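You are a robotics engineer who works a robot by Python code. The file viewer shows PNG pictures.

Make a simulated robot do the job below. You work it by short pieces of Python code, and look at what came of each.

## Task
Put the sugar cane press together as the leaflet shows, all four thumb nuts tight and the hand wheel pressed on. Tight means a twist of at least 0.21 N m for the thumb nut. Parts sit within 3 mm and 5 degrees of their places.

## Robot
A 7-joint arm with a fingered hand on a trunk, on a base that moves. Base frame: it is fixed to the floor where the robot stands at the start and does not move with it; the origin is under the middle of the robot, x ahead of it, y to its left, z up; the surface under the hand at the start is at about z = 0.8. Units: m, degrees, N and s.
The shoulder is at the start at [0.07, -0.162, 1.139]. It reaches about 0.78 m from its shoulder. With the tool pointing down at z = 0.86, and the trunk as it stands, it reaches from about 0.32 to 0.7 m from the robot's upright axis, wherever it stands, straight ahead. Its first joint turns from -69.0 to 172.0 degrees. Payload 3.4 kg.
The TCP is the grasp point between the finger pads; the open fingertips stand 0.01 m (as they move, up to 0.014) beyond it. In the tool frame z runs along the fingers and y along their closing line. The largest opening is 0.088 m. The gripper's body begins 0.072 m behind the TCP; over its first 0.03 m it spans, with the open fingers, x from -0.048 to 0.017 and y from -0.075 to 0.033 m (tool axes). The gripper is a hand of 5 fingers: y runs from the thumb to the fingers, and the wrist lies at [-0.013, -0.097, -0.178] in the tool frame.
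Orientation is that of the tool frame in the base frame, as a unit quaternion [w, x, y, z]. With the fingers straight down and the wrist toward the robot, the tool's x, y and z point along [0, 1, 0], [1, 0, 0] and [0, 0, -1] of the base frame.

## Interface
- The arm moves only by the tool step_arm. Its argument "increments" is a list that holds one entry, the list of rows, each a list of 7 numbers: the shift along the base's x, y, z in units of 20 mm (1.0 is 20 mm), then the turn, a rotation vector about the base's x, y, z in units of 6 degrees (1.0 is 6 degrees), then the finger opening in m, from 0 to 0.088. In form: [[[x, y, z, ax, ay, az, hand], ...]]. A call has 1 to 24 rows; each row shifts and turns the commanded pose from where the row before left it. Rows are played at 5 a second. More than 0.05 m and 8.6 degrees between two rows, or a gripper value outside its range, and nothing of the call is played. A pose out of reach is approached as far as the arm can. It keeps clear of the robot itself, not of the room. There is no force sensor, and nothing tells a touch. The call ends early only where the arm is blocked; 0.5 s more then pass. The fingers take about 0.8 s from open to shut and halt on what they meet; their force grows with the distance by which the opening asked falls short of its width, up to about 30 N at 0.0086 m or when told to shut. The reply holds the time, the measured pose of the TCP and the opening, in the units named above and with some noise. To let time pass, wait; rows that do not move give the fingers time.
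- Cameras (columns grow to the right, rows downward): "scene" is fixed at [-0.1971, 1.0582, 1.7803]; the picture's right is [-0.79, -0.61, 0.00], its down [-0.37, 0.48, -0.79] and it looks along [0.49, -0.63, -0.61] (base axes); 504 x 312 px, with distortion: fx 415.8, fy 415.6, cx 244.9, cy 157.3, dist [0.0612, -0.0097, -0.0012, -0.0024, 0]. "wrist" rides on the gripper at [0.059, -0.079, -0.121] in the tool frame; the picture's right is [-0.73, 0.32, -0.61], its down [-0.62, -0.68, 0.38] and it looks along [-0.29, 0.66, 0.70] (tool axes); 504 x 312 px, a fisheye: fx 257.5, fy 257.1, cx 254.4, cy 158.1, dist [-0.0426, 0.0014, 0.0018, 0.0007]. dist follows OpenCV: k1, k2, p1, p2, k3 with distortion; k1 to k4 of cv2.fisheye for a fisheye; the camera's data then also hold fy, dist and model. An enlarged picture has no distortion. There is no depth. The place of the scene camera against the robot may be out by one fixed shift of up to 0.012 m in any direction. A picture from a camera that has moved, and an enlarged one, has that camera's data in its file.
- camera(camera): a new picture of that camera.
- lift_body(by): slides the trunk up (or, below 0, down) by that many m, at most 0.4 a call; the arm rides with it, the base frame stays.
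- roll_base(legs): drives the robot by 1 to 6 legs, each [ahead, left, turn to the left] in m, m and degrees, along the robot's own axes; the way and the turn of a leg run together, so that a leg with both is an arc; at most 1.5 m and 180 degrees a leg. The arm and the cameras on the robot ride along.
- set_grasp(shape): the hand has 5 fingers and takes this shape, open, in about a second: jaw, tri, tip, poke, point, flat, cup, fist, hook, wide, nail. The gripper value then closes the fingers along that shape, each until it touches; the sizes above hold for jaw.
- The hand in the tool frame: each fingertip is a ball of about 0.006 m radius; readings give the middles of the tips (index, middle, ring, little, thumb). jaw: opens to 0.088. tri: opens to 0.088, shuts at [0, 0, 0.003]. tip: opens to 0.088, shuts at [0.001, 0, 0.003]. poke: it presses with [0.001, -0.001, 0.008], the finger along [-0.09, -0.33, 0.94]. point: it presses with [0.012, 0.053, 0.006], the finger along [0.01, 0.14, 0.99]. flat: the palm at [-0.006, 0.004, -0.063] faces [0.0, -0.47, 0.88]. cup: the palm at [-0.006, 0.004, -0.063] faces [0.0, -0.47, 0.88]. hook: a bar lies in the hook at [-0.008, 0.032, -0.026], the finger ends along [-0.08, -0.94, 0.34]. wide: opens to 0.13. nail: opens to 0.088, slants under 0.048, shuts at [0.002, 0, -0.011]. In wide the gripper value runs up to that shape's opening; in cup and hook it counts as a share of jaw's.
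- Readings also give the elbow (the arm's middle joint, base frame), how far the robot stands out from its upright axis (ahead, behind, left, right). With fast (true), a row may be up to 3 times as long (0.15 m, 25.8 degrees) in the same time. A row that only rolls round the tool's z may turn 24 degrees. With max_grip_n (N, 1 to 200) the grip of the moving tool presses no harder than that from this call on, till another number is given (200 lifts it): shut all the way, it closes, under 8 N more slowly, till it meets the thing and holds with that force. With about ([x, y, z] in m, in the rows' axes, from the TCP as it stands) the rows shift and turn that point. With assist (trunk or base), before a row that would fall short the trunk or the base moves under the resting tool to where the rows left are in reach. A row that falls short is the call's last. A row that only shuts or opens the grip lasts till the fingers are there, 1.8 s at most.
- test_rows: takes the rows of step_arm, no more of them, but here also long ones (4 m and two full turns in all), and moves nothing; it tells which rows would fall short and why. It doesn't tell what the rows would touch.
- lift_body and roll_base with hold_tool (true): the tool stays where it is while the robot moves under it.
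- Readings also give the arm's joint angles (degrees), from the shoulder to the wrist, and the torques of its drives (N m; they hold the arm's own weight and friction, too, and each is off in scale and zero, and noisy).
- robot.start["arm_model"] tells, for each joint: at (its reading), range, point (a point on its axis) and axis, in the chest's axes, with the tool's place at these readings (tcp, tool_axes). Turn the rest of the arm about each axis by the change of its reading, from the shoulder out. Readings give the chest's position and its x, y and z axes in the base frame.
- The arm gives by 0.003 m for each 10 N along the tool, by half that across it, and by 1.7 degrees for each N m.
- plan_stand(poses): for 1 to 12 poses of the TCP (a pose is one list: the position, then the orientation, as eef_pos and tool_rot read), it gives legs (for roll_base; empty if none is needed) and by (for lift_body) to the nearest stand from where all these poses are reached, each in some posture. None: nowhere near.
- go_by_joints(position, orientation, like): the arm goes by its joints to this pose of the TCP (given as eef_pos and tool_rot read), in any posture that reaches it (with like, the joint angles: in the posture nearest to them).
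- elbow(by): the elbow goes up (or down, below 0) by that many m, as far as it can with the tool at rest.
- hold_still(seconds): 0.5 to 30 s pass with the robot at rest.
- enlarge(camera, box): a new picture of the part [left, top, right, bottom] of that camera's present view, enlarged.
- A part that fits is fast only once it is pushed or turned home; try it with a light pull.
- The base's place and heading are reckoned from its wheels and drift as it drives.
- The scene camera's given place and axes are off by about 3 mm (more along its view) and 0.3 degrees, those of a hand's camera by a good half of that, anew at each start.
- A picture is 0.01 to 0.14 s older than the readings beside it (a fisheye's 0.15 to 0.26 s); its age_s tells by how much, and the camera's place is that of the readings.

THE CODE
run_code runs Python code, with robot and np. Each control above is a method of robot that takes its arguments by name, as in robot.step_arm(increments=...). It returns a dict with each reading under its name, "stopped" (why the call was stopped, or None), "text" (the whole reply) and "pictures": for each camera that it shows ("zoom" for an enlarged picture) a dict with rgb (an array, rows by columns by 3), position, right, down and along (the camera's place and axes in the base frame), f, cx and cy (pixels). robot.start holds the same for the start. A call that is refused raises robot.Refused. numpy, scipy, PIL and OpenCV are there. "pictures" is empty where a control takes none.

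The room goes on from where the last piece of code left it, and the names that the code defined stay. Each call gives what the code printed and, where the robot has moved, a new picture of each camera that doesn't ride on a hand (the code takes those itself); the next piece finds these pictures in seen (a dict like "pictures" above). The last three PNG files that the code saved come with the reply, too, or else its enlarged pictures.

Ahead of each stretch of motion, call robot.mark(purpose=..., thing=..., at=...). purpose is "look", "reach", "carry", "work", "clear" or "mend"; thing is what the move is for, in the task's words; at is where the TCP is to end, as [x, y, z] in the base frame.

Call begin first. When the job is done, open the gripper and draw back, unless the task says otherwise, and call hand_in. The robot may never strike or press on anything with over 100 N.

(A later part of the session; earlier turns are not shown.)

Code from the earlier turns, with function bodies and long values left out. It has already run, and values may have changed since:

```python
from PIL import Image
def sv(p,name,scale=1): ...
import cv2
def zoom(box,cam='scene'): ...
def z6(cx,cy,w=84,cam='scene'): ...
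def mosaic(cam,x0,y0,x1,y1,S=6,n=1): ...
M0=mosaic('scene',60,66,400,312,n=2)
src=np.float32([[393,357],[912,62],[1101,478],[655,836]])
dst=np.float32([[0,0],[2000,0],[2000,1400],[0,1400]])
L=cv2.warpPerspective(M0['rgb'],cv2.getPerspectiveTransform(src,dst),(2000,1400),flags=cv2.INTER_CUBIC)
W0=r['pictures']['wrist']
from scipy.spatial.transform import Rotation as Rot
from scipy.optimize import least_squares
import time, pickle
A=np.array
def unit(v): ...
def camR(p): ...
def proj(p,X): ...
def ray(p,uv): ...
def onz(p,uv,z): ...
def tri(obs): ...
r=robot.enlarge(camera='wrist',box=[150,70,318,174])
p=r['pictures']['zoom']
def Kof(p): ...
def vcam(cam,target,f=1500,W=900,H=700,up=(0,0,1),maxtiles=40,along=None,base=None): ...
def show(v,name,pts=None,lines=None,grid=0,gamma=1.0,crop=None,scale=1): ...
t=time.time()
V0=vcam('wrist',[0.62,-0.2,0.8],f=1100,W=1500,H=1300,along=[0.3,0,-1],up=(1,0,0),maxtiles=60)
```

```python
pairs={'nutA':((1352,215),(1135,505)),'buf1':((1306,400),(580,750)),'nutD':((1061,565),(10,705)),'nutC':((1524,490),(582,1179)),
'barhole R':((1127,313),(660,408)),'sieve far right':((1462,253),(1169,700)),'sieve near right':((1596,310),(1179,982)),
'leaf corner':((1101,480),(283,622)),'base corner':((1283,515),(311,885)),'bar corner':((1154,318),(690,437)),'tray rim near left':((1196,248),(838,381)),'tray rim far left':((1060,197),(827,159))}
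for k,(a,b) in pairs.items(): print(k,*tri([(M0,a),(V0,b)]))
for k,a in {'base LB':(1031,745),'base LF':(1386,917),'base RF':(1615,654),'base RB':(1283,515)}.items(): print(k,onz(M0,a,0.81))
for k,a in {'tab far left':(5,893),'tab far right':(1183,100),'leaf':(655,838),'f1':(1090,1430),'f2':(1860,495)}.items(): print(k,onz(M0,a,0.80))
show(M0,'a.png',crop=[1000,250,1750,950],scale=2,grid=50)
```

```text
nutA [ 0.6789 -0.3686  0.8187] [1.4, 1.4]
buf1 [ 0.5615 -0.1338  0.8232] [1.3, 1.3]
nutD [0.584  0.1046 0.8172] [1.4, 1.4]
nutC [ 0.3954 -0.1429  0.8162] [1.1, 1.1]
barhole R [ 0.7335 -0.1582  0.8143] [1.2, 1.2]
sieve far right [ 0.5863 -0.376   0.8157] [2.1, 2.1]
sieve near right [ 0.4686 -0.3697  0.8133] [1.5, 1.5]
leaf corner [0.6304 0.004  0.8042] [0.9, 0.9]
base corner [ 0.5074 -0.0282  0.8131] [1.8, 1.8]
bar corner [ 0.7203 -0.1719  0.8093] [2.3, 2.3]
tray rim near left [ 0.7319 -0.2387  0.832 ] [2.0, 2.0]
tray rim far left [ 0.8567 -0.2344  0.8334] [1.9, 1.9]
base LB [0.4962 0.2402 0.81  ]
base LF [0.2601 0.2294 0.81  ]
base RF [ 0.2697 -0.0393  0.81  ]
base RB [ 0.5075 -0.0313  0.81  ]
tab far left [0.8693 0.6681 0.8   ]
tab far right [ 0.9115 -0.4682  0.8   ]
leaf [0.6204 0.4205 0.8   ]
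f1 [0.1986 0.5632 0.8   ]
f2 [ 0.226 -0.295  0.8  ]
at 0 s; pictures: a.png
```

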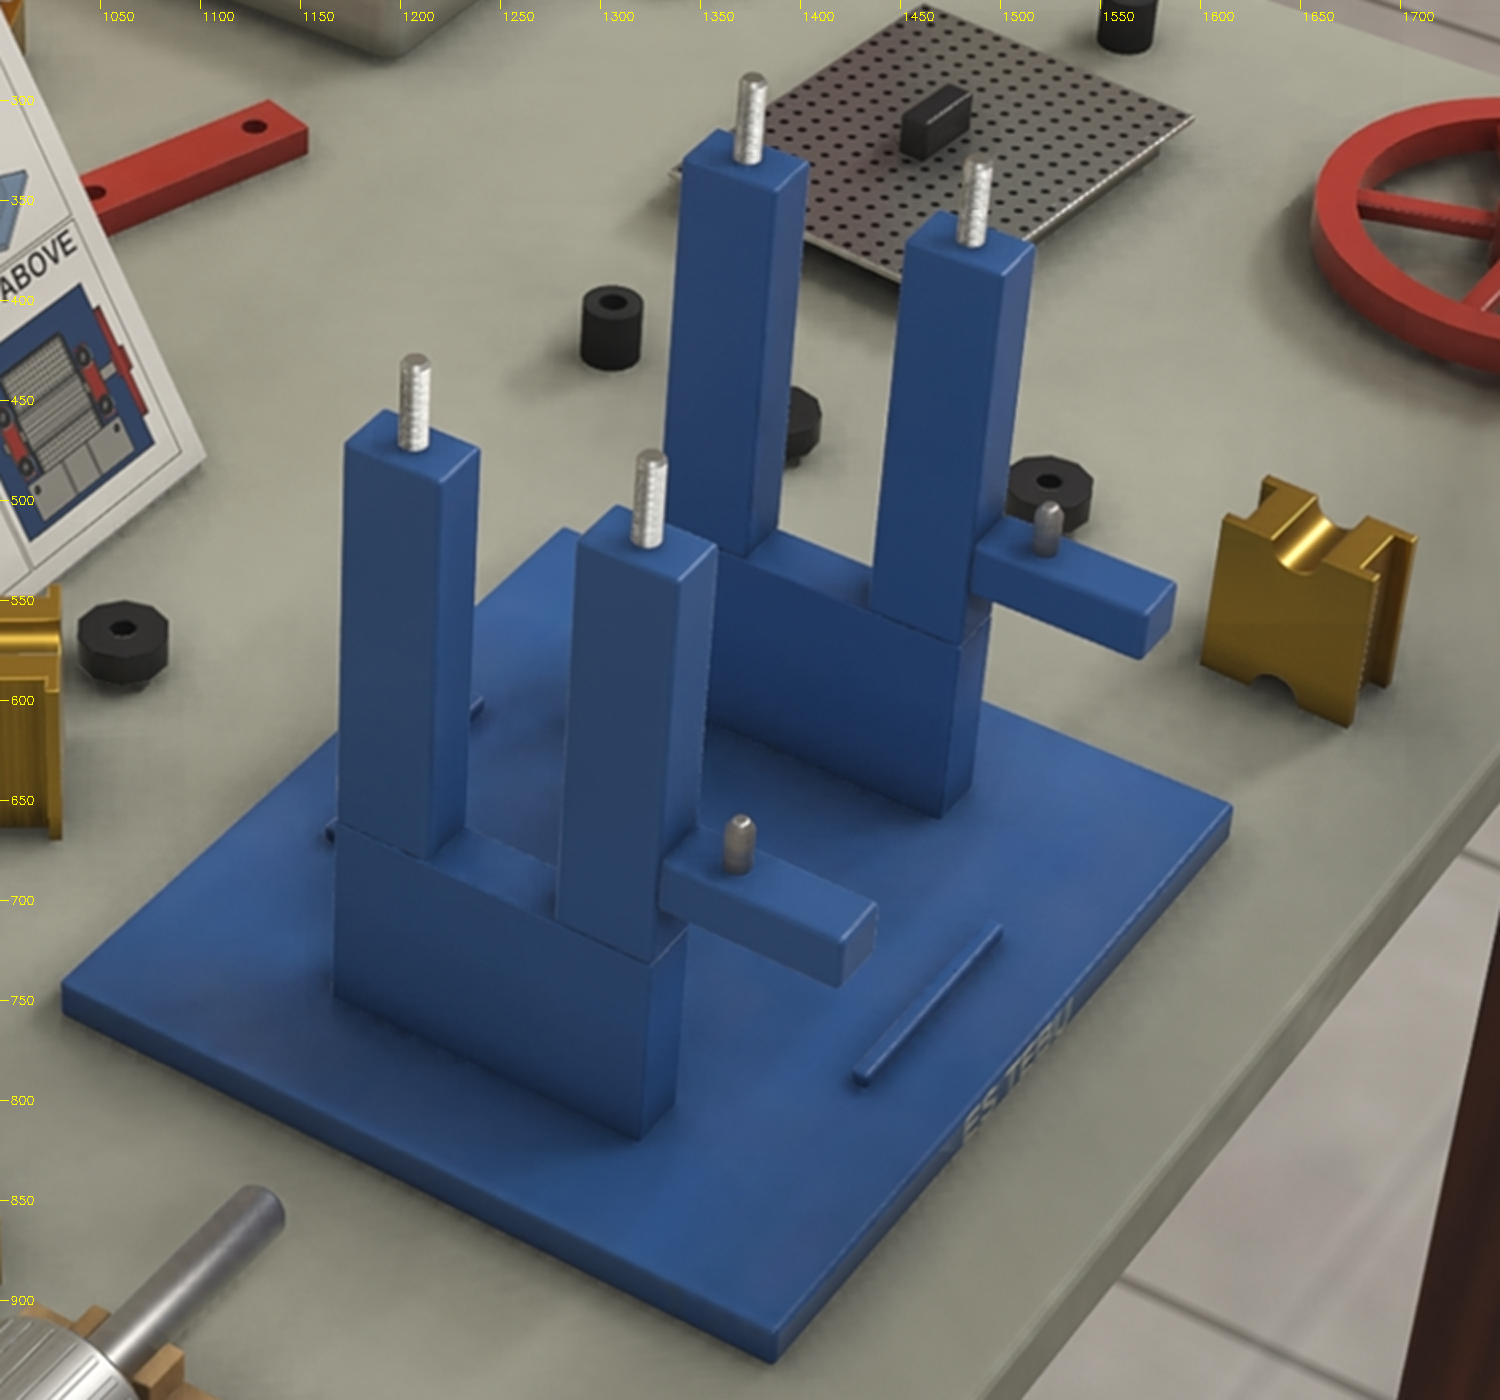

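```python
def D(uv,org,s): return (A(uv,float)+0.5)/s-0.5+A(org)
def Rz(a): return Rot.from_euler('z',a,degrees=True).as_matrix()
FP=dict(x=0.385,y=0.1,yaw=-2.3,bu=0.12,bv=0.135,bt=0.012,sv=0.075,pw=0.011,ui=0.02,uo=0.05,sill=0.06,top=0.2,stud=0.23,su=0.035,au=0.11,aw=0.01,az=0.09,at=0.016,pu=0.07,pz=0.105,rf=0.09,rb=0.09,rl=0.04,rz=0.016)
def fpts(P):
    g=type('o',(),P); o=g.sv+g.pw; i=g.sv-g.pw
    return [((g.bu,g.bv,g.bt),(63,984)),((-g.bu,g.bv,g.bt),(775,1333)),((-g.bu,-g.bv,g.bt),(1232,805)),((g.bu,-g.bv,g.bt),(564,528)),
    ((g.bu,g.bv,0),(63,1013)),((-g.bu,g.bv,0),(773,1364)),((-g.bu,-g.bv,0),(1231,833)),
    ((g.uo,o,g.bt),(333,996)),((-g.uo,o,g.bt),(640,1140)),((-g.uo,i,g.bt),(675,1104)),((g.uo,o,g.sill),(337,823)),((-g.uo,o,g.sill),(651,962)),((-g.uo,i,g.sill),(687,929)),
    ((g.uo,o,g.top),(345,443)),((g.ui,o,g.top),(441,483)),((g.ui,i,g.top),(481,449)),((g.uo,i,g.top),(386,409)),
    ((-g.ui,o,g.top),(578,540)),((-g.uo,o,g.top),(680,581)),((-g.uo,i,g.top),(718,545)),((-g.ui,i,g.top),(617,505)),
    ((g.ui,o,g.sill),(427,858)),((g.ui,i,g.sill),(465,826)),((-g.ui,o,g.sill),(556,917)),
    ((-g.uo,-i,g.bt),(940,818)),((-g.uo,-o,g.bt),(972,787)),((-g.uo,-i,g.sill),(958,645)),((-g.uo,-o,g.sill),(991,615)),
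    ((g.uo,-i,g.top),(684,158)),((g.ui,-i,g.top),(775,193)),((g.ui,-o,g.top),(808,164)),((g.uo,-o,g.top),(720,128)),
    ((-g.ui,-i,g.top),(906,240)),((-g.uo,-i,g.top),(1003,276)),((-g.uo,-o,g.top),(1035,243)),((-g.ui,-o,g.top),(940,211)),
    ((g.su,g.sv,g.stud),(416,360)),((-g.su,g.sv,g.stud),(652,456)),((g.su,-g.sv,g.stud),(753,78)),((-g.su,-g.sv,g.stud),(978,160)),
    ((-g.au,g.sv+g.aw,g.az),(841,937)),((-g.au,g.sv-g.aw,g.az),(877,903)),((-g.au,g.sv+g.aw,g.az-g.at),(838,988)),
    ((-g.au,-g.sv+g.aw,g.az),(1143,614)),((-g.au,-g.sv-g.aw,g.az),(1176,583)),((-g.au,-g.sv+g.aw,g.az-g.at),(1140,660)),
    ((-g.pu,g.sv,g.pz),(741,818)),((-g.pu,g.sv,g.az),(738,866)),((-g.pu,-g.sv,g.pz),(1050,504)),((-g.pu,-g.sv,g.az),(1046,548)),
    ((-g.rf,g.rl,g.rz),(860,1075)),((-g.rf,-g.rl,g.rz),(997,927)),((g.rb,g.rl,g.rz),(331,826)),((g.rb,-g.rl,g.rz),(479,698))]
keys=list(FP); ZT=0.803
def res(x):
    P=dict(zip(keys,x)); L=fpts(P); X=A([l[0] for l in L])@Rz(P['yaw']).T+[P['x'],P['y'],ZT]
    return (proj(M0,X)-A([D(l[1],(1000,250),2) for l in L])).ravel()
s=least_squares(res,[FP[k] for k in keys],x_scale=[1 if k=='yaw' else .01 for k in keys]); FP=dict(zip(keys,s.x)); print({k:round(v,4) for k,v in FP.items()},np.sqrt(np.mean(s.fun**2)),np.abs(s.fun).max())
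show(M0,'a.png',crop=[650,780,1350,1400],scale=2,grid=50)
show(M0,'b.png',crop=[180,760,700,1220],scale=2,grid=50)
```

```text
{'x': np.float64(0.3815), 'y': np.float64(0.1026), 'yaw': np.float64(2.1694), 'bu': np.float64(0.1189), 'bv': np.float64(0.1345), 'bt': np.float64(0.0121), 'sv': np.float64(0.085), 'pw': np.float64(0.0093), 'ui': np.float64(0.0211), 'uo': np.float64(0.0513), 'sill': np.float64(0.0787), 'top': np.float64(0.2083), 'stud': np.float64(0.2356), 'su': np.float64(0.0359), 'au': np.float64(0.1067), 'aw': np.float64(0.0089), 'az': np.float64(0.1159), 'at': np.float64(0.0171), 'pu': np.float64(0.0698), 'pz': np.float64(0.1325), 'rf': np.float64(0.09), 'rb': np.float64(0.0906), 'rl': np.float64(0.0389), 'rz': np.float64(0.0171)} 0.6955352453124573 2.205982602407744
at 0 s; pictures: a.png, b.png
```

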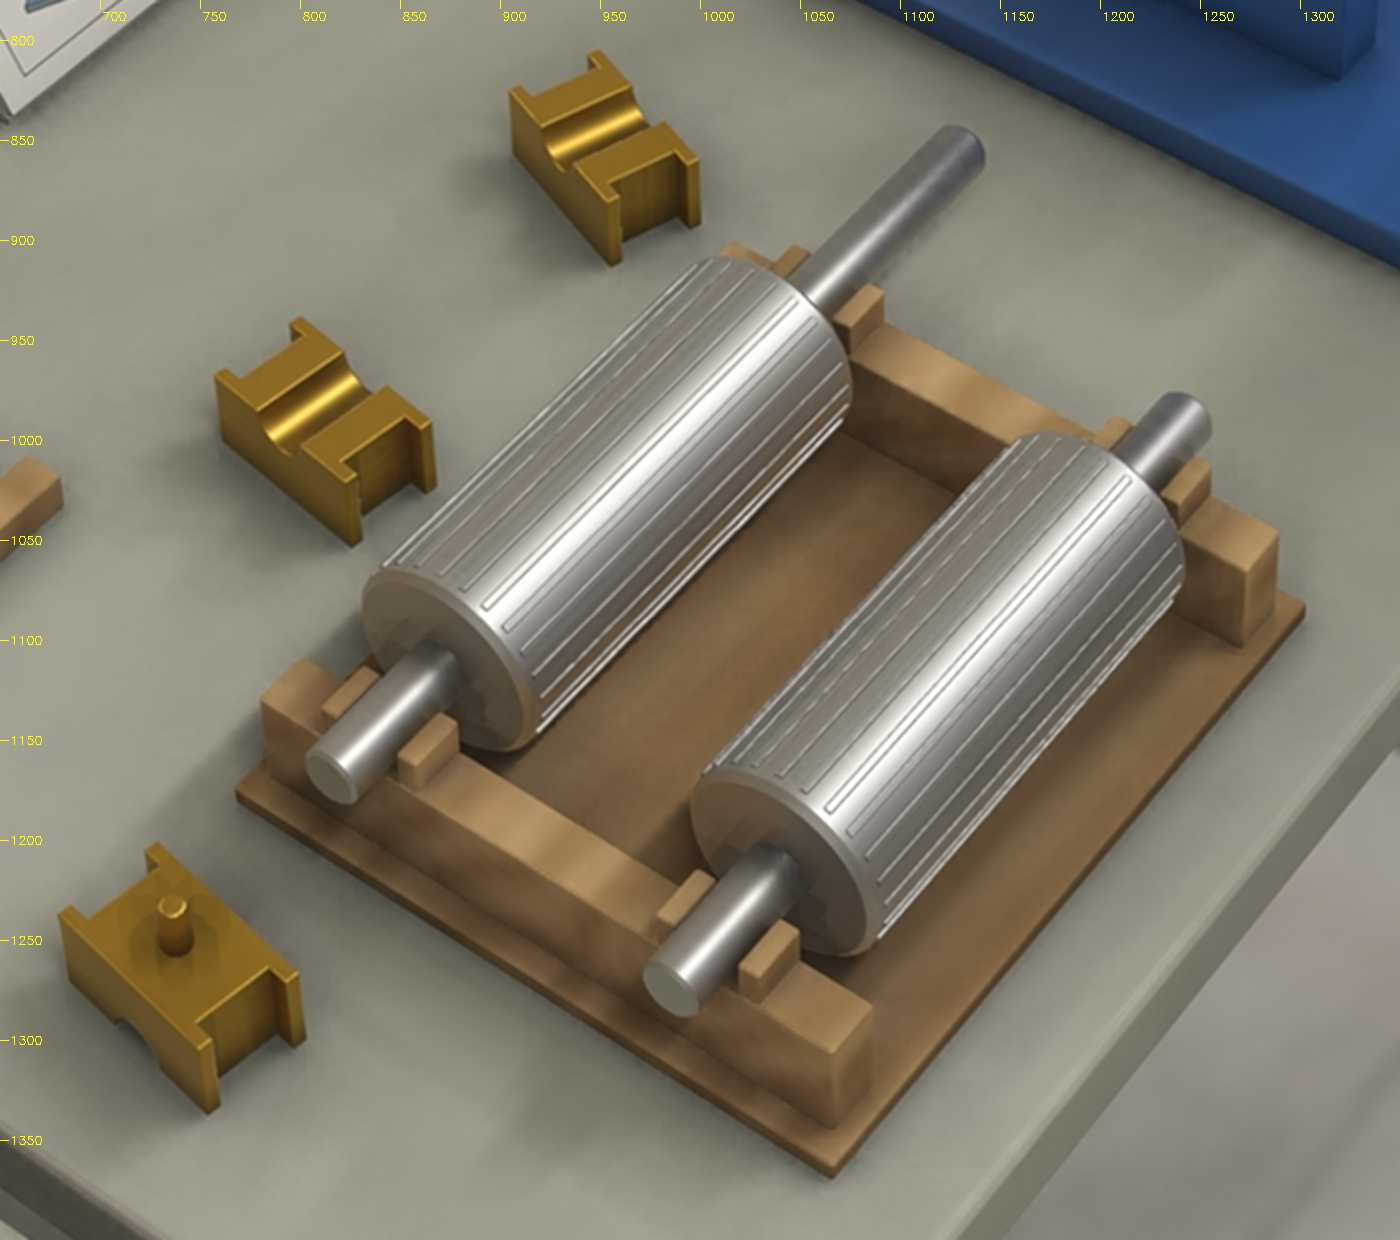

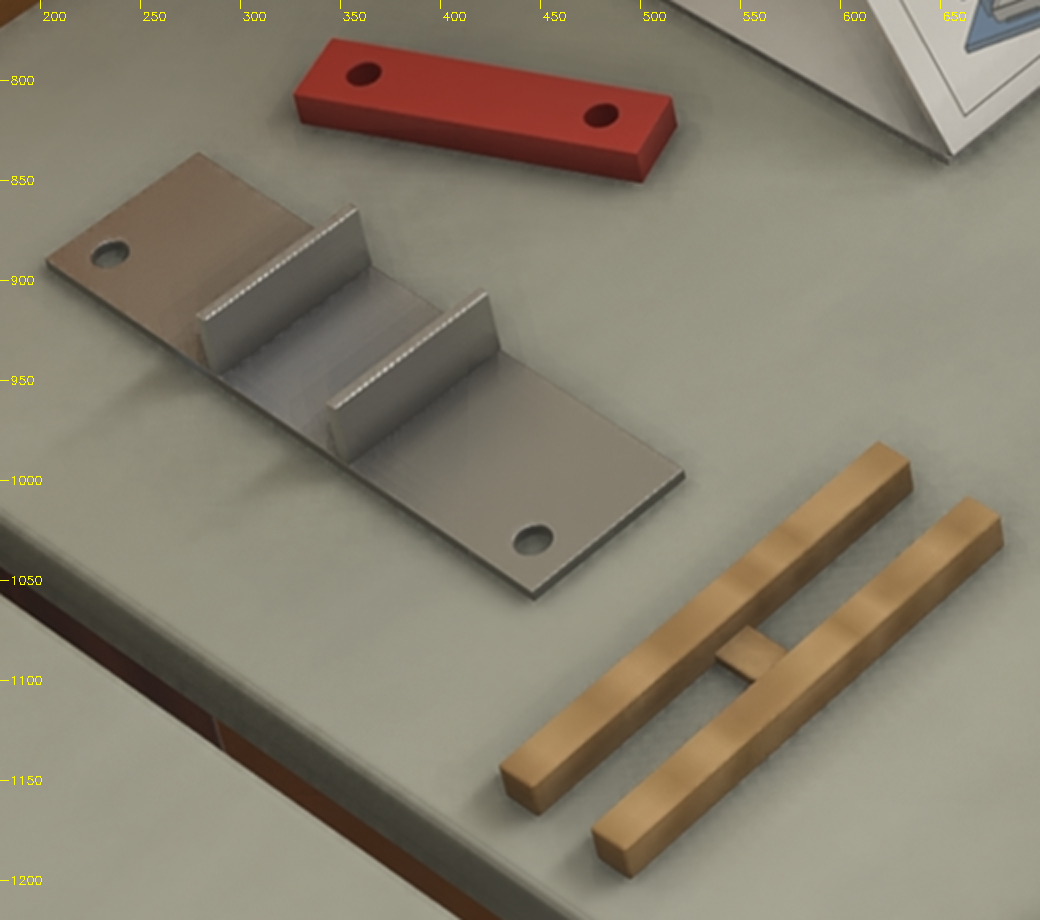

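```python
def fit(P0,fn,fixed=(),pr=True):
    ks=[k for k in P0 if k not in fixed]
    def res(x):
        P=dict(P0); P.update(zip(ks,x)); g=type('o',(),P); out=[]
        R=Rz(P['yaw'])
        for v,X,uv in fn(g):
            out.append(proj(v,R@A(X,float)+[P['x'],P['y'],P.get('z',ZT)])[0]-uv)
        return np.concatenate(out)
    s=least_squares(res,[P0[k] for k in ks],x_scale=[1 if k=='yaw' else .01 for k in ks])
    P=dict(P0); P.update({k:float(v) for k,v in zip(ks,s.x)})
    if pr: print({k:round(v,4) for k,v in P.items()},'rms %.2f max %.2f'%(np.sqrt(np.mean(s.fun**2)),np.abs(s.fun).max()))
    return P
def blockfit(org,px,x,y):
    def fn(g):
        X=[(g.a,g.b,g.h),(g.a,-g.b,g.h),(-g.a,g.b,g.h),(-g.a,-g.b,g.h),(-g.a,g.b,0),(-g.a,-g.b,0),(g.a,g.b,0)]
        return [(M0,a,D(b,org,2)) for a,b in zip(X,px)]
    return fit(dict(x=x,y=y,yaw=0,a=.026,b=.016,h=.03),fn)
o=(650,780)
LB1=blockfit(o,[(510,91),(598,51),(607,203),(698,160),(611,265),(701,224),(513,151)],.48,.33)
LB2=blockfit(o,[(216,374),(300,317),(347,483),(431,424),(353,547),(437,489),(222,441)],.48,.43)
TB1=blockfit(o,[(59,912),(155,843),(200,1047),(299,976),(208,1114),(305,1042),(69,980)],.4,.6)
MB2=blockfit((1000,250),[(1224,516),(1271,476),(1374,578),(1417,537),(1349,727),(1392,684),(1201,663)],.3,-.1)
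print('peg',onz(M0,D((176,942),o,2),ZT+TB1['h']))
# rack
for k,a in {'rack LB':(237,790),'rack LF':(833,1167),'rack RF':(1305,604)}.items(): print(k,onz(M0,D(a,o,2),ZT+.004))
def fn(g): return [(M0,X,D(uv,o,2)) for X,uv in [((-g.a,g.b,g.h),(833,1052)),((-g.a,g.b,.004),(833,1128)),((-g.a,g.b-g.t,g.h),(872,1007)),((g.a,g.b,g.h),(262,703)),((g.a,g.b-g.t,g.h),(302,657)),((-g.a,-g.b,g.h),(1278,535)),((-g.a,-g.b+g.t,g.h),(1246,570)),((-g.a,-g.b+g.t,.004),(1242,648))]]
RK=fit(dict(x=.33,y=.43,yaw=0,a=.1,b=.09,t=.015,h=.03),fn)
o2=(180,760)
def fn(g): return [(M0,X,D(uv,o2,2)) for X,uv in [((g.a,g.b,g.t),(46,261)),((g.a,-g.b,g.t),(199,152)),((-g.a,g.b,g.t),(533,592)),((-g.a,-g.b,g.t),(684,470)),((-g.a,g.b,0),(534,601)),((g.ha,g.hb,g.t),(110,252)),((-g.ha,g.hb,g.t),(533,539)),
  ((g.w,g.b,g.h),(201,317)),((g.w,-g.b,g.h),(354,206)),((-g.w,g.b,g.h),(332,406)),((-g.w,-g.b,g.h),(483,291)),((-g.w-.002,g.b,g.t),(347,462)),((g.w-.002,g.b,g.t),(217,373))]]
FT=fit(dict(x=.7,y=.6,yaw=0,a=.1,b=.03,t=.003,ha=.085,hb=.015,w=.025,h=.025),fn)
def fn(g): return [(M0,X,D(uv,o2,2)) for X,uv in [((g.a,g.b,g.t),(295,95)),((g.a,-g.b,g.t),(333,39)),((-g.a,g.b,g.t),(637,152)),((-g.a,-g.b,g.t),(672,97)),((-g.a,g.b,0),(643,182)),((g.a,g.b,0),(301,122)),((g.ha,0,g.t),(364,74)),((-g.ha,0,g.t),(601,115))]]
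BAR1=fit(dict(x=.75,y=.5,yaw=20,a=.05,b=.01,t=.01,ha=.036),fn)
def fn(g): return [(V0,X,A(uv)) for X,uv in [((g.a,g.b,g.t),(485,348)),((g.a,-g.b,g.t),(470,388)),((-g.a,g.b,g.t),(701,394)),((-g.a,-g.b,g.t),(690,437)),((-g.a,-g.b,0),(689,452)),((g.ha,0,g.t),(510,374)),((-g.ha,0,g.t),(660,408))]] if 0 else [(V0,X,A(uv)) for X,uv in [((g.a,-g.b,g.t),(485,348)),((g.a,g.b,g.t),(470,388)),((-g.a,-g.b,g.t),(701,394)),((-g.a,g.b,g.t),(690,437)),((-g.a,g.b,0),(689,452)),((g.ha,0,g.t),(510,374)),((-g.ha,0,g.t),(660,408))]]
BAR2=fit(dict(x=.75,y=-.12,yaw=75,a=.05,b=.01,t=.01,ha=.036),fn)
show(M0,'a.png',crop=[1030,80,1630,420],scale=2,grid=50)
show(M0,'b.png',crop=[1630,270,1920,470],scale=3,grid=50)
show(M0,'c.png',crop=[950,510,1120,690],scale=4,grid=50)
```

```text
{'x': 0.4689, 'y': 0.3415, 'yaw': -18.1815, 'a': 0.026, 'b': 0.0142, 'h': 0.0235} rms 0.33 max 0.58
{'x': 0.4599, 'y': 0.4614, 'yaw': -6.796, 'a': 0.026, 'b': 0.014, 'h': 0.0246} rms 0.37 max 0.71
{'x': 0.3711, 'y': 0.604, 'yaw': -7.2726, 'a': 0.026, 'b': 0.014, 'h': 0.0249} rms 0.52 max 1.09
{'x': 0.2888, 'y': -0.1185, 'yaw': -0.8949, 'a': 0.0257, 'b': 0.0138, 'h': 0.0577} rms 0.48 max 0.82
peg [0.3716 0.6039 0.8279]
rack LB [0.4036 0.5534 0.807 ]
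rack LF [0.225  0.5468 0.807 ]
rack RF [0.2329 0.348  0.807 ]
{'x': 0.3191, 'y': 0.4498, 'yaw': 2.1844, 'a': 0.0845, 'b': 0.0924, 't': 0.0149, 'h': 0.0323} rms 0.64 max 1.56
{'x': 0.6829, 'y': 0.5757, 'yaw': 1.045, 'a': 0.0978, 'b': 0.0255, 't': 0.0041, 'ha': 0.0852, 'hb': 0.0139, 'w': 0.0261, 'h': 0.0252} rms 0.94 max 2.17
{'x': 0.7297, 'y': 0.4928, 'yaw': 24.6974, 'a': 0.0515, 'b': 0.0115, 't': 0.011, 'ha': 0.0358} rms 0.33 max 0.57
{'x': 0.7444, 'y': -0.1233, 'yaw': 75.5193, 'a': 0.0523, 'b': 0.0116, 't': 0.011, 'ha': 0.0361} rms 0.93 max 2.37
at 0 s; pictures: a.png, b.png, c.png
```

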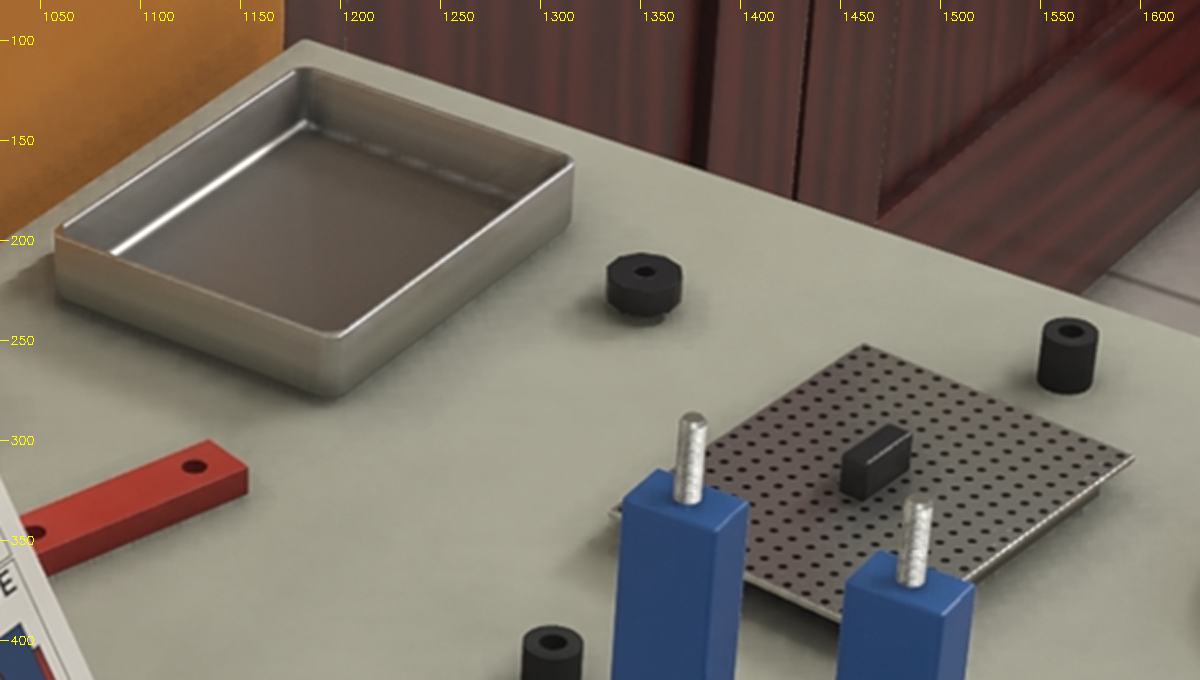

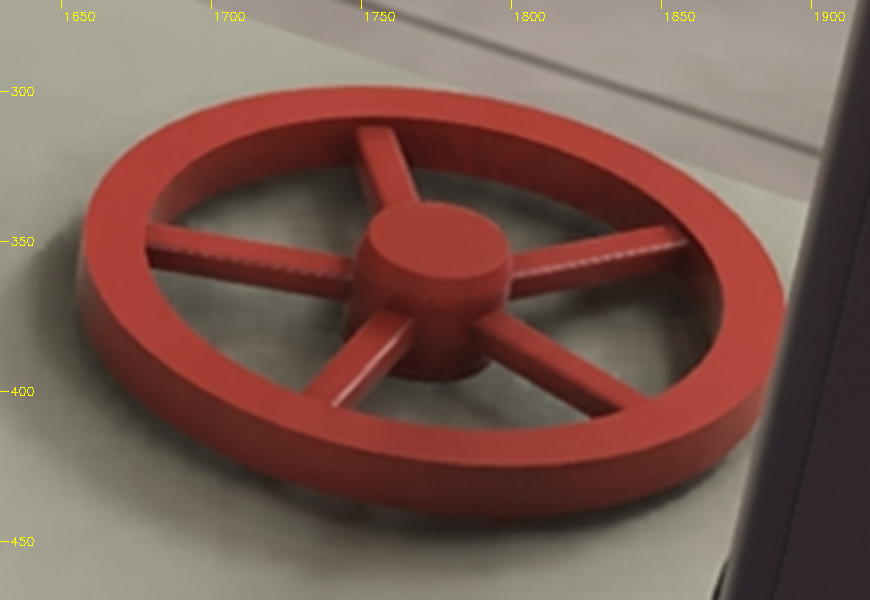

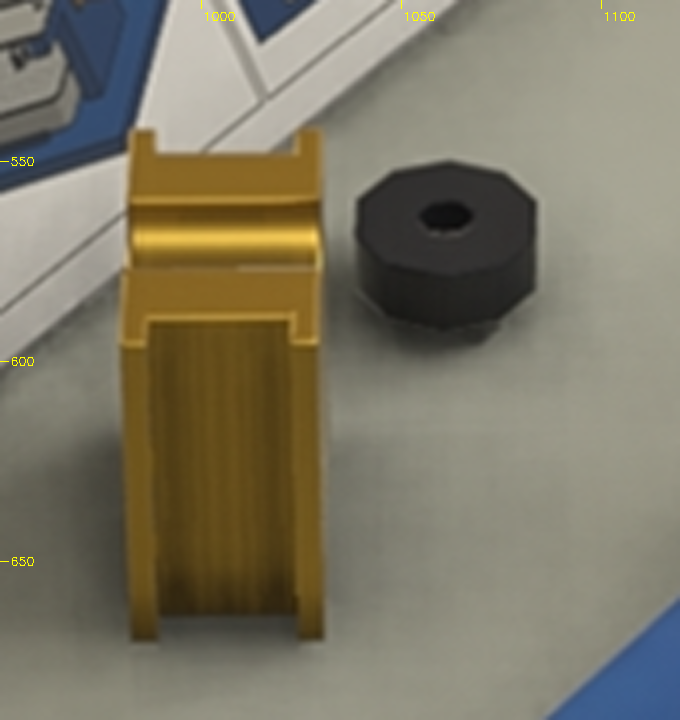

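```python
def qR(q): return Rot.from_quat([q[1],q[2],q[3],q[0]]).as_matrix()
def Rq(R): q=Rot.from_matrix(R).as_quat(); return [float(q[3]),float(q[0]),float(q[1]),float(q[2])]
S=robot.start
v=vcam('scene',[0.36,-0.28,1.2],f=2500,W=600,H=450); show(v,'a.png',scale=2,gamma=0.7,pts=[A(S['eef_pos'])+qR(S['tool_rot'])@A(t) for t in S['fingertips']+[[0.059,-0.079,-0.121],[-0.013,-0.097,-0.178],[-0.006,0.004,-0.063]]])
M1=mosaic('scene',330,0,504,312,S=3); show(M1,'b.png',gamma=0.7,grid=100,lines=[A([[0,0,0],[0,0,1.4]]),A([[0,0,1.138],[0.2,0,1.138]]),A([[0,0,1.138],[0,0.2,1.138]])])
```

```text
at 0 s; pictures: a.png, b.png
```

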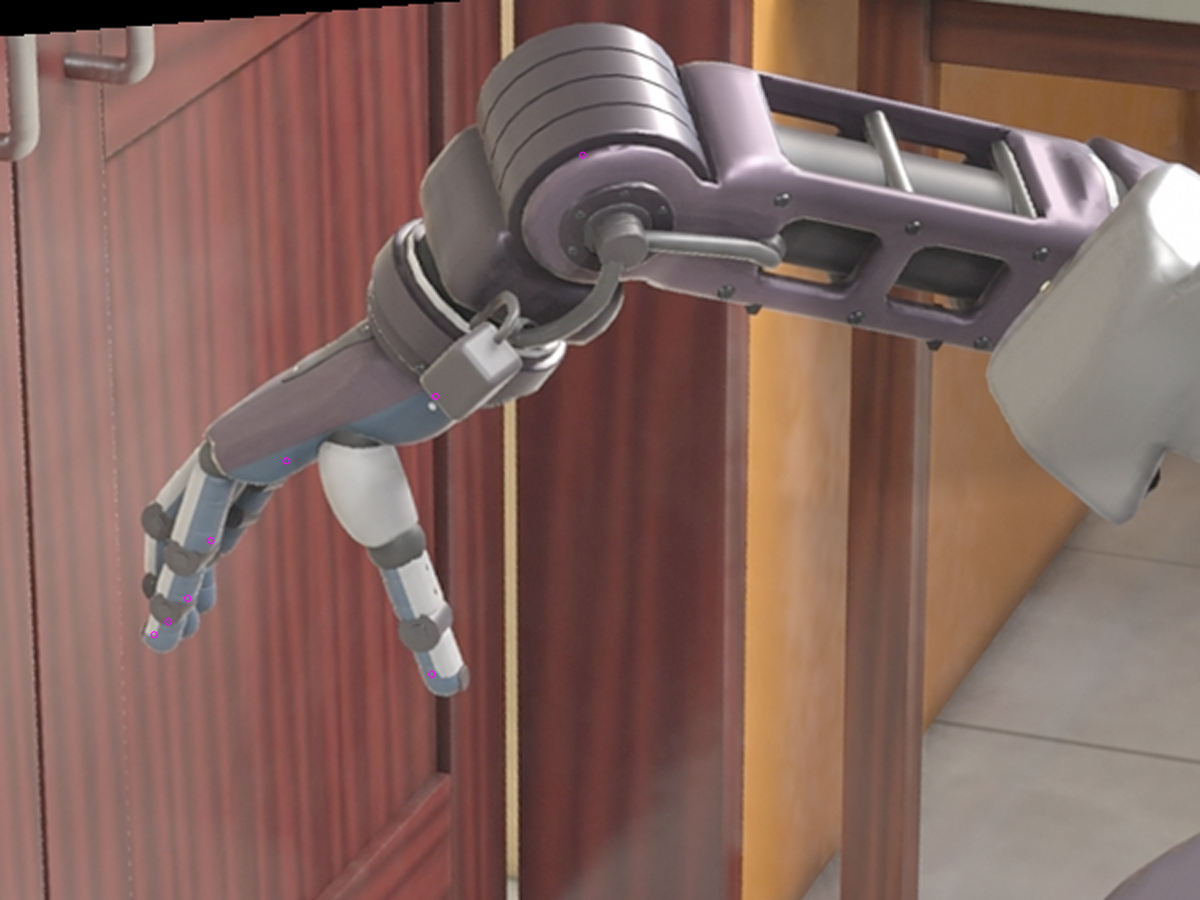

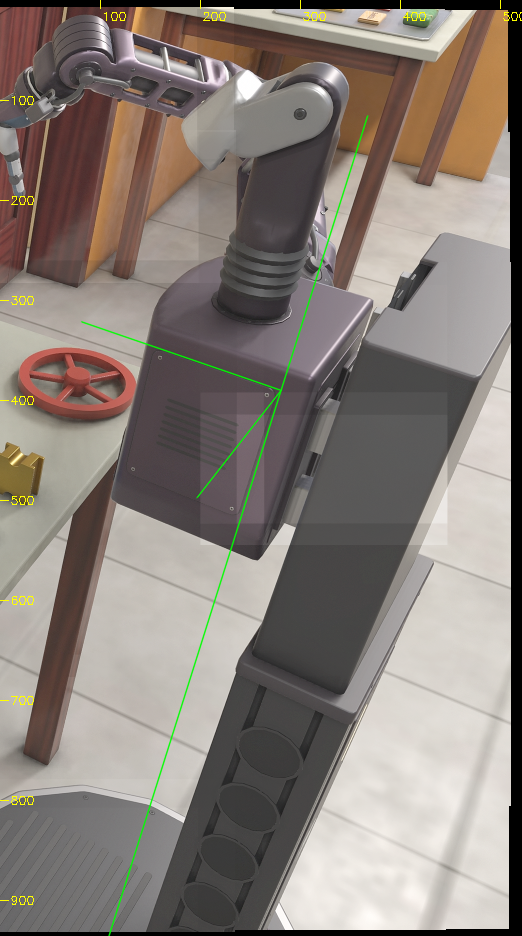

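```python
def onplane(p,uv,n,d):
    r=ray(p,uv); n=A(n,float); return p['position']+r*(d-n@p['position'])/(n@r)
for uv in [(112,497),(258,560),(315,378),(150,325)]: print('chest',onplane(M1,uv,(0,1,0),0.09))
print('leg',onz(M0,(1715,1132),0),onz(M0,(1668,1110),0))
AM=S['arm_model']; Q0=A(AM['at']); AX=A([unit(a) for a in AM['axis']]); PT=A(AM['point']); RG=A(AM['range'])
TR0=A(AM['tool_axes']).T; u_,s_,vt_=np.linalg.svd(TR0); TR0=u_@vt_; TP0=A(AM['tcp'])
def rod(a,t):
    K=A([[0,-a[2],a[1]],[a[2],0,-a[0]],[-a[1],a[0],0]]); return np.eye(3)+np.sin(t)*K+(1-np.cos(t))*K@K
def fk(q,full=False):
    R=np.eye(3); t=np.zeros(3); ax=[]; pt=[]
    for i in range(7):
        ax.append(R@AX[i]); pt.append(R@PT[i]+t)
        Ri=rod(AX[i],np.radians(q[i]-Q0[i])); t=R@(PT[i]-Ri@PT[i])+t; R=R@Ri
    p=R@TP0+t
    return (p,R@TR0,A(ax),A(pt)) if full else (p,R@TR0)
def ik(p,R,q0,it=60,margin=2):
    q=A(q0,float).copy()
    for k in range(it):
        pp,RR,ax,pt=fk(q,True); e=np.r_[p-pp,0.3*Rot.from_matrix(R@RR.T).as_rotvec()]
        if np.linalg.norm(e)<2e-4: return q,0.
        J=np.vstack([np.cross(ax,pp-pt).T,0.3*ax.T]); free=np.ones(7,bool)
        for _ in range(3):
            Jf=J*free; dq=np.degrees(Jf.T@np.linalg.solve(Jf@Jf.T+1e-4*np.eye(6),e))
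            bad=free&(((q<=RG[:,0]+margin+1e-6)&(dq<0))|((q>=RG[:,1]-margin-1e-6)&(dq>0)))
            if not bad.any(): break
            free&=~bad
        m=np.abs(dq).max(); q=np.clip(q+dq*min(1,15/max(m,1e-9)),RG[:,0]+margin,RG[:,1]-margin)
    return q,float(np.linalg.norm(e))
RD=A([[0,1,0],[1,0,0],[0,0,-1.]])
def TR(yaw=0,tx=0,ty=0):
    "tool down, turned by yaw about z; then tilts about tool x and tool y"
    return Rz(yaw)@RD@Rot.from_euler('xy',[tx,ty],degrees=True).as_matrix()
rng=np.random.default_rng(0)
def ikall(p,R,chest=(0,0,1.138),n=12,head=0):
    out=[]; Rc=Rz(head)
    for k in range(n):
        q0=Q0 if k==0 else rng.uniform(RG[:,0],RG[:,1])
        q,e=ik(Rc.T@(A(p)-chest),Rc.T@R,q0)
        if e==0: out.append(q)
    return out
print(fk(Q0)); 
def fn(g): return [(M0,X,D(uv,(1030,80),2)) for X,uv in [((g.a,g.b,g.h),(50,229)),((g.a,-g.b,g.h),(303,64)),((-g.a,-g.b,g.h),(580,160)),((-g.a,g.b,g.h),(331,340))]]
TRY=fit(dict(x=.8,y=-.3,yaw=0,a=.065,b=.085,h=.03),fn,fixed=['h'])
def fn(g): return [(V0,X,A(uv)) for X,uv in [((g.a,g.b,g.h),(822,155)),((-g.a,g.b,g.h),(833,385)),((-g.a,-g.b,g.h),(1217,376))]]
TRYw=fit(dict(x=.8,y=-.3,yaw=0,a=.065,b=.085,h=.03),fn,fixed=['h'])
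def fn(g): return [(V0,X,A(uv)) for X,uv in [((g.a,g.b,g.h),(795,677)),((-g.a,g.b,g.h),(775,957)),((-g.a,-g.b,g.h),(1179,982)),((g.a,-g.b,g.h),(1169,700)),((g.ka,g.kb,g.kh),(947,794)),((g.ka,-g.kb,g.kh),(1023,798)),((-g.ka,-g.kb,g.kh),(1024,825)),((-g.ka,g.kb,g.kh),(945,821))]]
SV=fit(dict(x=.52,y=-.3,yaw=0,a=.06,b=.08,h=.01,ka=.005,kb=.015,kh=.025),fn,fixed=['h'])
def fn(g): return [(M0,X,D(uv,(950,510),4)) for X,uv in zip([(g.a,g.b,g.h),(g.a,-g.b,g.h),(-g.a,g.b,g.h),(-g.a,-g.b,g.h),(-g.a,g.b,0),(-g.a,-g.b,0)],[(130,130),(323,130),(121,346),(321,344),(131,641),(325,640)])]
MB1=fit(dict(x=.55,y=.18,yaw=-50,a=.026,b=.014,h=.058),fn)
def fn(g): return [(V0,X,A(uv)) for X,uv in zip([(g.a,g.b,g.h),(g.a,-g.b,g.h),(-g.a,g.b,g.h),(-g.a,-g.b,g.h),(g.a,g.b,0),(-g.a,g.b,0)],[(570,229),(547,190),(675,189),(650,152),(583,273),(679,235)])]
TB2=fit(dict(x=.85,y=-.14,yaw=110,a=.026,b=.014,h=.025),fn)
```

```text
chest [0.1021 0.09   1.0181]
chest [-0.0426  0.09    1.0151]
chest [-0.0396  0.09    1.2138]
chest [0.1035 0.09   1.2117]
leg [ 0.2648 -0.4202  0.    ] [ 0.3099 -0.4168  0.    ]
(array([ 0.4688, -0.2777, -0.0242]), array([[-0.0002,  1.    ,  0.0003],
       [ 1.    ,  0.0002, -0.0028],
       [-0.0028,  0.0003, -1.    ]]))
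{'x': 0.7953, 'y': -0.3173, 'yaw': 0.981, 'a': 0.066, 'b': 0.0835, 'h': 0.03} rms 0.59 max 1.14
{'x': 0.7995, 'y': -0.3189, 'yaw': 1.7185, 'a': 0.0656, 'b': 0.0846, 'h': 0.03} rms 0.25 max 0.33
{'x': 0.5351, 'y': -0.2944, 'yaw': -3.6584, 'a': 0.0602, 'b': 0.0786, 'h': 0.01, 'ka': 0.0056, 'kb': 0.0151, 'kh': 0.0264} rms 0.50 max 0.95
{'x': 0.5716, 'y': 0.1707, 'yaw': -51.4075, 'a': 0.026, 'b': 0.0147, 'h': 0.0571} rms 0.22 max 0.48
{'x': 0.8465, 'y': -0.1324, 'yaw': 116.9684, 'a': 0.0265, 'b': 0.0132, 'h': 0.0256} rms 0.88 max 1.68
at 0 s; pictures: none, as the robot has not moved
```

```python
import os; print(os.cpu_count())
for i in range(3):
    r=robot.camera(camera='wrist'); print([k for k in r],r['text'],r['pictures']['wrist']['position'],r['pictures']['wrist']['along'])
def F(u,v,z): return Rz(FP['yaw'])@A([u,v,z])+[FP['x'],FP['y'],ZT]
print(TR(0,20)[:,2],TR(0,-20)[:,2],TR(0,0,20)[:,2])
def pose(p,R): return [float(a) for a in p]+Rq(R)
for t in (0,-20):
  for yw in (-88,92):
    print(t,yw,robot.plan_stand(poses=[pose([0.80,-0.234,0.818],TR(yw,t))])['text'])
print(robot.plan_stand(poses=[pose([0.80,-0.234,0.818],TR(-88,-20)),pose(F(-0.0845,0,0.027),TR(2,-20))]))
```

```text
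2
['stopped', 'text', 'taken', 'pictures'] taken [ 0.3894 -0.2238  1.2344] [ 0.6563 -0.2877 -0.6975]
['stopped', 'text', 'taken', 'pictures'] taken [ 0.3894 -0.2238  1.2344] [ 0.6563 -0.2877 -0.6975]
['stopped', 'text', 'taken', 'pictures'] taken [ 0.3894 -0.2238  1.2344] [ 0.6563 -0.2877 -0.6975]
[-0.342   0.     -0.9397] [ 0.342   0.     -0.9397] [ 0.      0.342  -0.9397]
0 -88 legs: [[0.15, -0.075, 0.0], [0.0, 0.0, 30.0]]
by: -0.1
0 92 legs: [[0.6, -0.6, 0.0], [0.0, 0.0, 30.0]]
by: 0.0
-20 -88 legs: [[0.15, 0.075, 0.0], [0.0, 0.0, 30.0]]
by: -0.1
-20 92 legs: [[0.6, -0.675, 0.0], [0.0, 0.0, 15.0]]
by: -0.1
{'stopped': None, 'text': 'legs: None\nby: None', 'legs': None, 'by': None, 'pictures': {}}
at 0 s; pictures: scene
```

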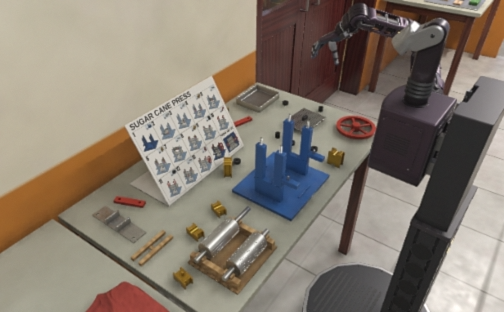

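```python
SH=PT[1].copy(); WR0=PT[5].copy(); WT=TR0.T@(WR0-TP0); print(WT)
def rodv(a,t):
    K=A([[0,-a[2],a[1]],[a[2],0,-a[0]],[-a[1],a[0],0]]); t=np.asarray(t)[...,None,None]; return np.eye(3)+np.sin(t)*K+(1-np.cos(t))*(K@K)
q4s=np.linspace(RG[3,0]+12,RG[3,1],400); w4=rodv(AX[3],np.radians(q4s-Q0[3]))@(WR0-PT[3])+PT[3]-SH; d4=np.linalg.norm(w4,axis=1); print(d4[0],d4.max(),d4[-1],q4s[d4.argmax()])
i0=d4.argmax(); q4s=q4s[i0:]; d4=d4[i0:]
def dav(R,a1,a2,a3):
    a2=unit(a2-a1*(a1@a2)); B=np.stack([np.cross(a2,a1),a2,a1],1); lam=np.arctan2(a3@B[:,0],a3@a1)
    M=B.T@R@rod(a2,lam)@B
    b=np.arccos(np.clip(M[...,2,2],-1,1)); a=np.arctan2(M[...,1,2],M[...,0,2]); c=np.arctan2(M[...,2,1],-M[...,2,0])
    return [np.degrees(np.stack([a,b-lam,c],-1)),np.degrees(np.stack([a+np.pi,-b-lam,c+np.pi],-1))]
def wrapq(q,idx):
    mid=RG[idx].mean(1); return (q-mid+180)%360-180+mid
def boxd(P,lo,hi): return np.linalg.norm(np.maximum(np.maximum(lo-P,P-hi),0),axis=-1)
PSI=np.radians(np.arange(0,360,6))
def ika(p,R,base=(0,0,0,1.138)):
    "all postures: joints, margin (deg), elbow (world)"
    Rc=Rz(base[2]); c=A([base[0],base[1],base[3]]); p=Rc.T@(A(p)-c); R=Rc.T@R
    w=p+R@WT-SH; d=np.linalg.norm(w)
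    if d>d4[0]-0.004 or d<d4[-1]: return np.zeros((0,7)),np.zeros(0),np.zeros((0,3))
    q4=np.interp(-d,-d4,q4s); R4=rod(AX[3],np.radians(q4-Q0[3])); w0=R4@(WR0-PT[3])+PT[3]-SH
    ax=np.cross(unit(w0),unit(w)); Ra=rod(unit(ax),np.arctan2(np.linalg.norm(ax),unit(w0)@unit(w)))
    Rs=rodv(unit(w),PSI)@Ra; el=Rs@(PT[3]-SH)+SH
    Rw=np.swapaxes(Rs@R4,1,2)@(R@TR0.T)
    ts=np.linspace(0,1,5)[:,None,None]; wp=w+SH
    pts=np.concatenate([el+(wp-el)*ts,(SH+(el-SH)*ts)[2:],np.broadcast_to(wp+(p-wp)*ts,(5,len(PSI),3))])
    cl=np.minimum(boxd(pts,A([-.04,-.09,-.14]),A([.13,.09,.075])),boxd(pts,A([-.25,-.06,-1]),A([-.03,.06,.1])))
    cl=np.minimum(cl,boxd(pts,A([-.02,-.06,.07]),A([.14,.06,.36]))).min(0)-0.055
    Q=[]
    for s in dav(Rs,*AX[:3]):
        for t in dav(Rw,*AX[4:]):
            Q.append(np.c_[wrapq(s+Q0[:3],[0,1,2]),np.full(len(PSI),q4),wrapq(t+Q0[4:],[4,5,6])])
    Q=np.concatenate(Q); m=np.minimum(Q-RG[:,0],RG[:,1]-Q).min(1); m=np.minimum(m,np.tile(cl,4)*500); m=np.minimum(m,(d4[0]-d)*600)
    E=np.tile(el,(4,1))@Rc.T+c; ok=(m>0)&(E[:,2]>0.92)
    return Q[ok],m[ok],E[ok]
def marg(p,R,base):
    Q,m,E=ika(p,R,base); return m.max() if len(m) else -1
Q,m,E=ika([0.47,-0.28,1.05],RD); print(Q[m.argmax()],m.max(),fk(Q[m.argmax()])[0])
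def yawrange(p,base,tx=0,th=3):
    return ''.join('#' if (mm:=marg(p,TR(y,tx),base))>10 else ('+' if mm>th else '.') for y in range(-180,180,10))
print(' '*34,'-180     -90      0        90')
for b in [(0,0,0,1.138),(0,0,0,1.3),(0,0,0,1.44),(0,.15,0,1.138),(0,.15,0,1.3),(0,.15,0,1.44),(0,.3,0,1.2),(0,.3,0,1.3),(0,.3,0,1.44),(.08,.15,0,1.3),(.08,.3,0,1.3),(.08,.3,0,1.44)]:
    print('%-34s'%str(b),yawrange(F(0,0.085,0.24),b),yawrange(F(0,-0.085,0.24),b),yawrange(F(0,0,0.1),b))
```

```text
[-0.0126 -0.0969 -0.1778]
0.5727100958665964 0.5727100958665964 0.23483435513565454 14.0
[ -21.77    118.1852   23.6486  118.3782  -95.128    49.8347 -130.0257] 25.621848432970907 [ 0.4699 -0.28   -0.088 ]
                                   -180     -90      0        90
(0, 0, 0, 1.138)                   ..................++#############+.. ...........+++######++###########++. +..............++###################
(0, 0, 0, 1.3)                     ..................++##############+. ++++++++++++++#####+++############## +...............+++#################
(0, 0, 0, 1.44)                    ...................+#############+.. #+++++++++++++++++++################ ................+++############+....
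(0, 0.15, 0, 1.138)                .............++###################+. ..........+++++......++########++... ++++++++++++##++++....++############
(0, 0.15, 0, 1.3)                  #++++++.+++++++##################### ++++++++++++.++......++###########++ #+++++++++++++...++#################
(0, 0.15, 0, 1.44)                 #++++..++..+++++++++################ #++++++++........+################## ++++++++++++++++####################
(0, 0.3, 0, 1.2)                   ........++++++.........++########++. .++........+++...+++##########++.... +++...............+++#############++
(0, 0.3, 0, 1.3)                   +++++++++++++++.......++###########+ +++......++++++++++#############++++ +++++++++.......+###################
(0, 0.3, 0, 1.44)                  ##++++++++.......++################# #++++++++....++##################++# #++##++++++++#######################
(0.08, 0.15, 0, 1.3)               #####++++++....+++........++######## #++++++++++...............++######## ####++++++++......+++++#############
(0.08, 0.3, 0, 1.3)                ###++++++++................++####### #++++++++............++############# ###+++..........+++++###############
(0.08, 0.3, 0, 1.44)               ####+++++........++++++############# +++++..........+#################### #####+++++..+#######################
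at 0 s; pictures: none, as the robot has not moved
```

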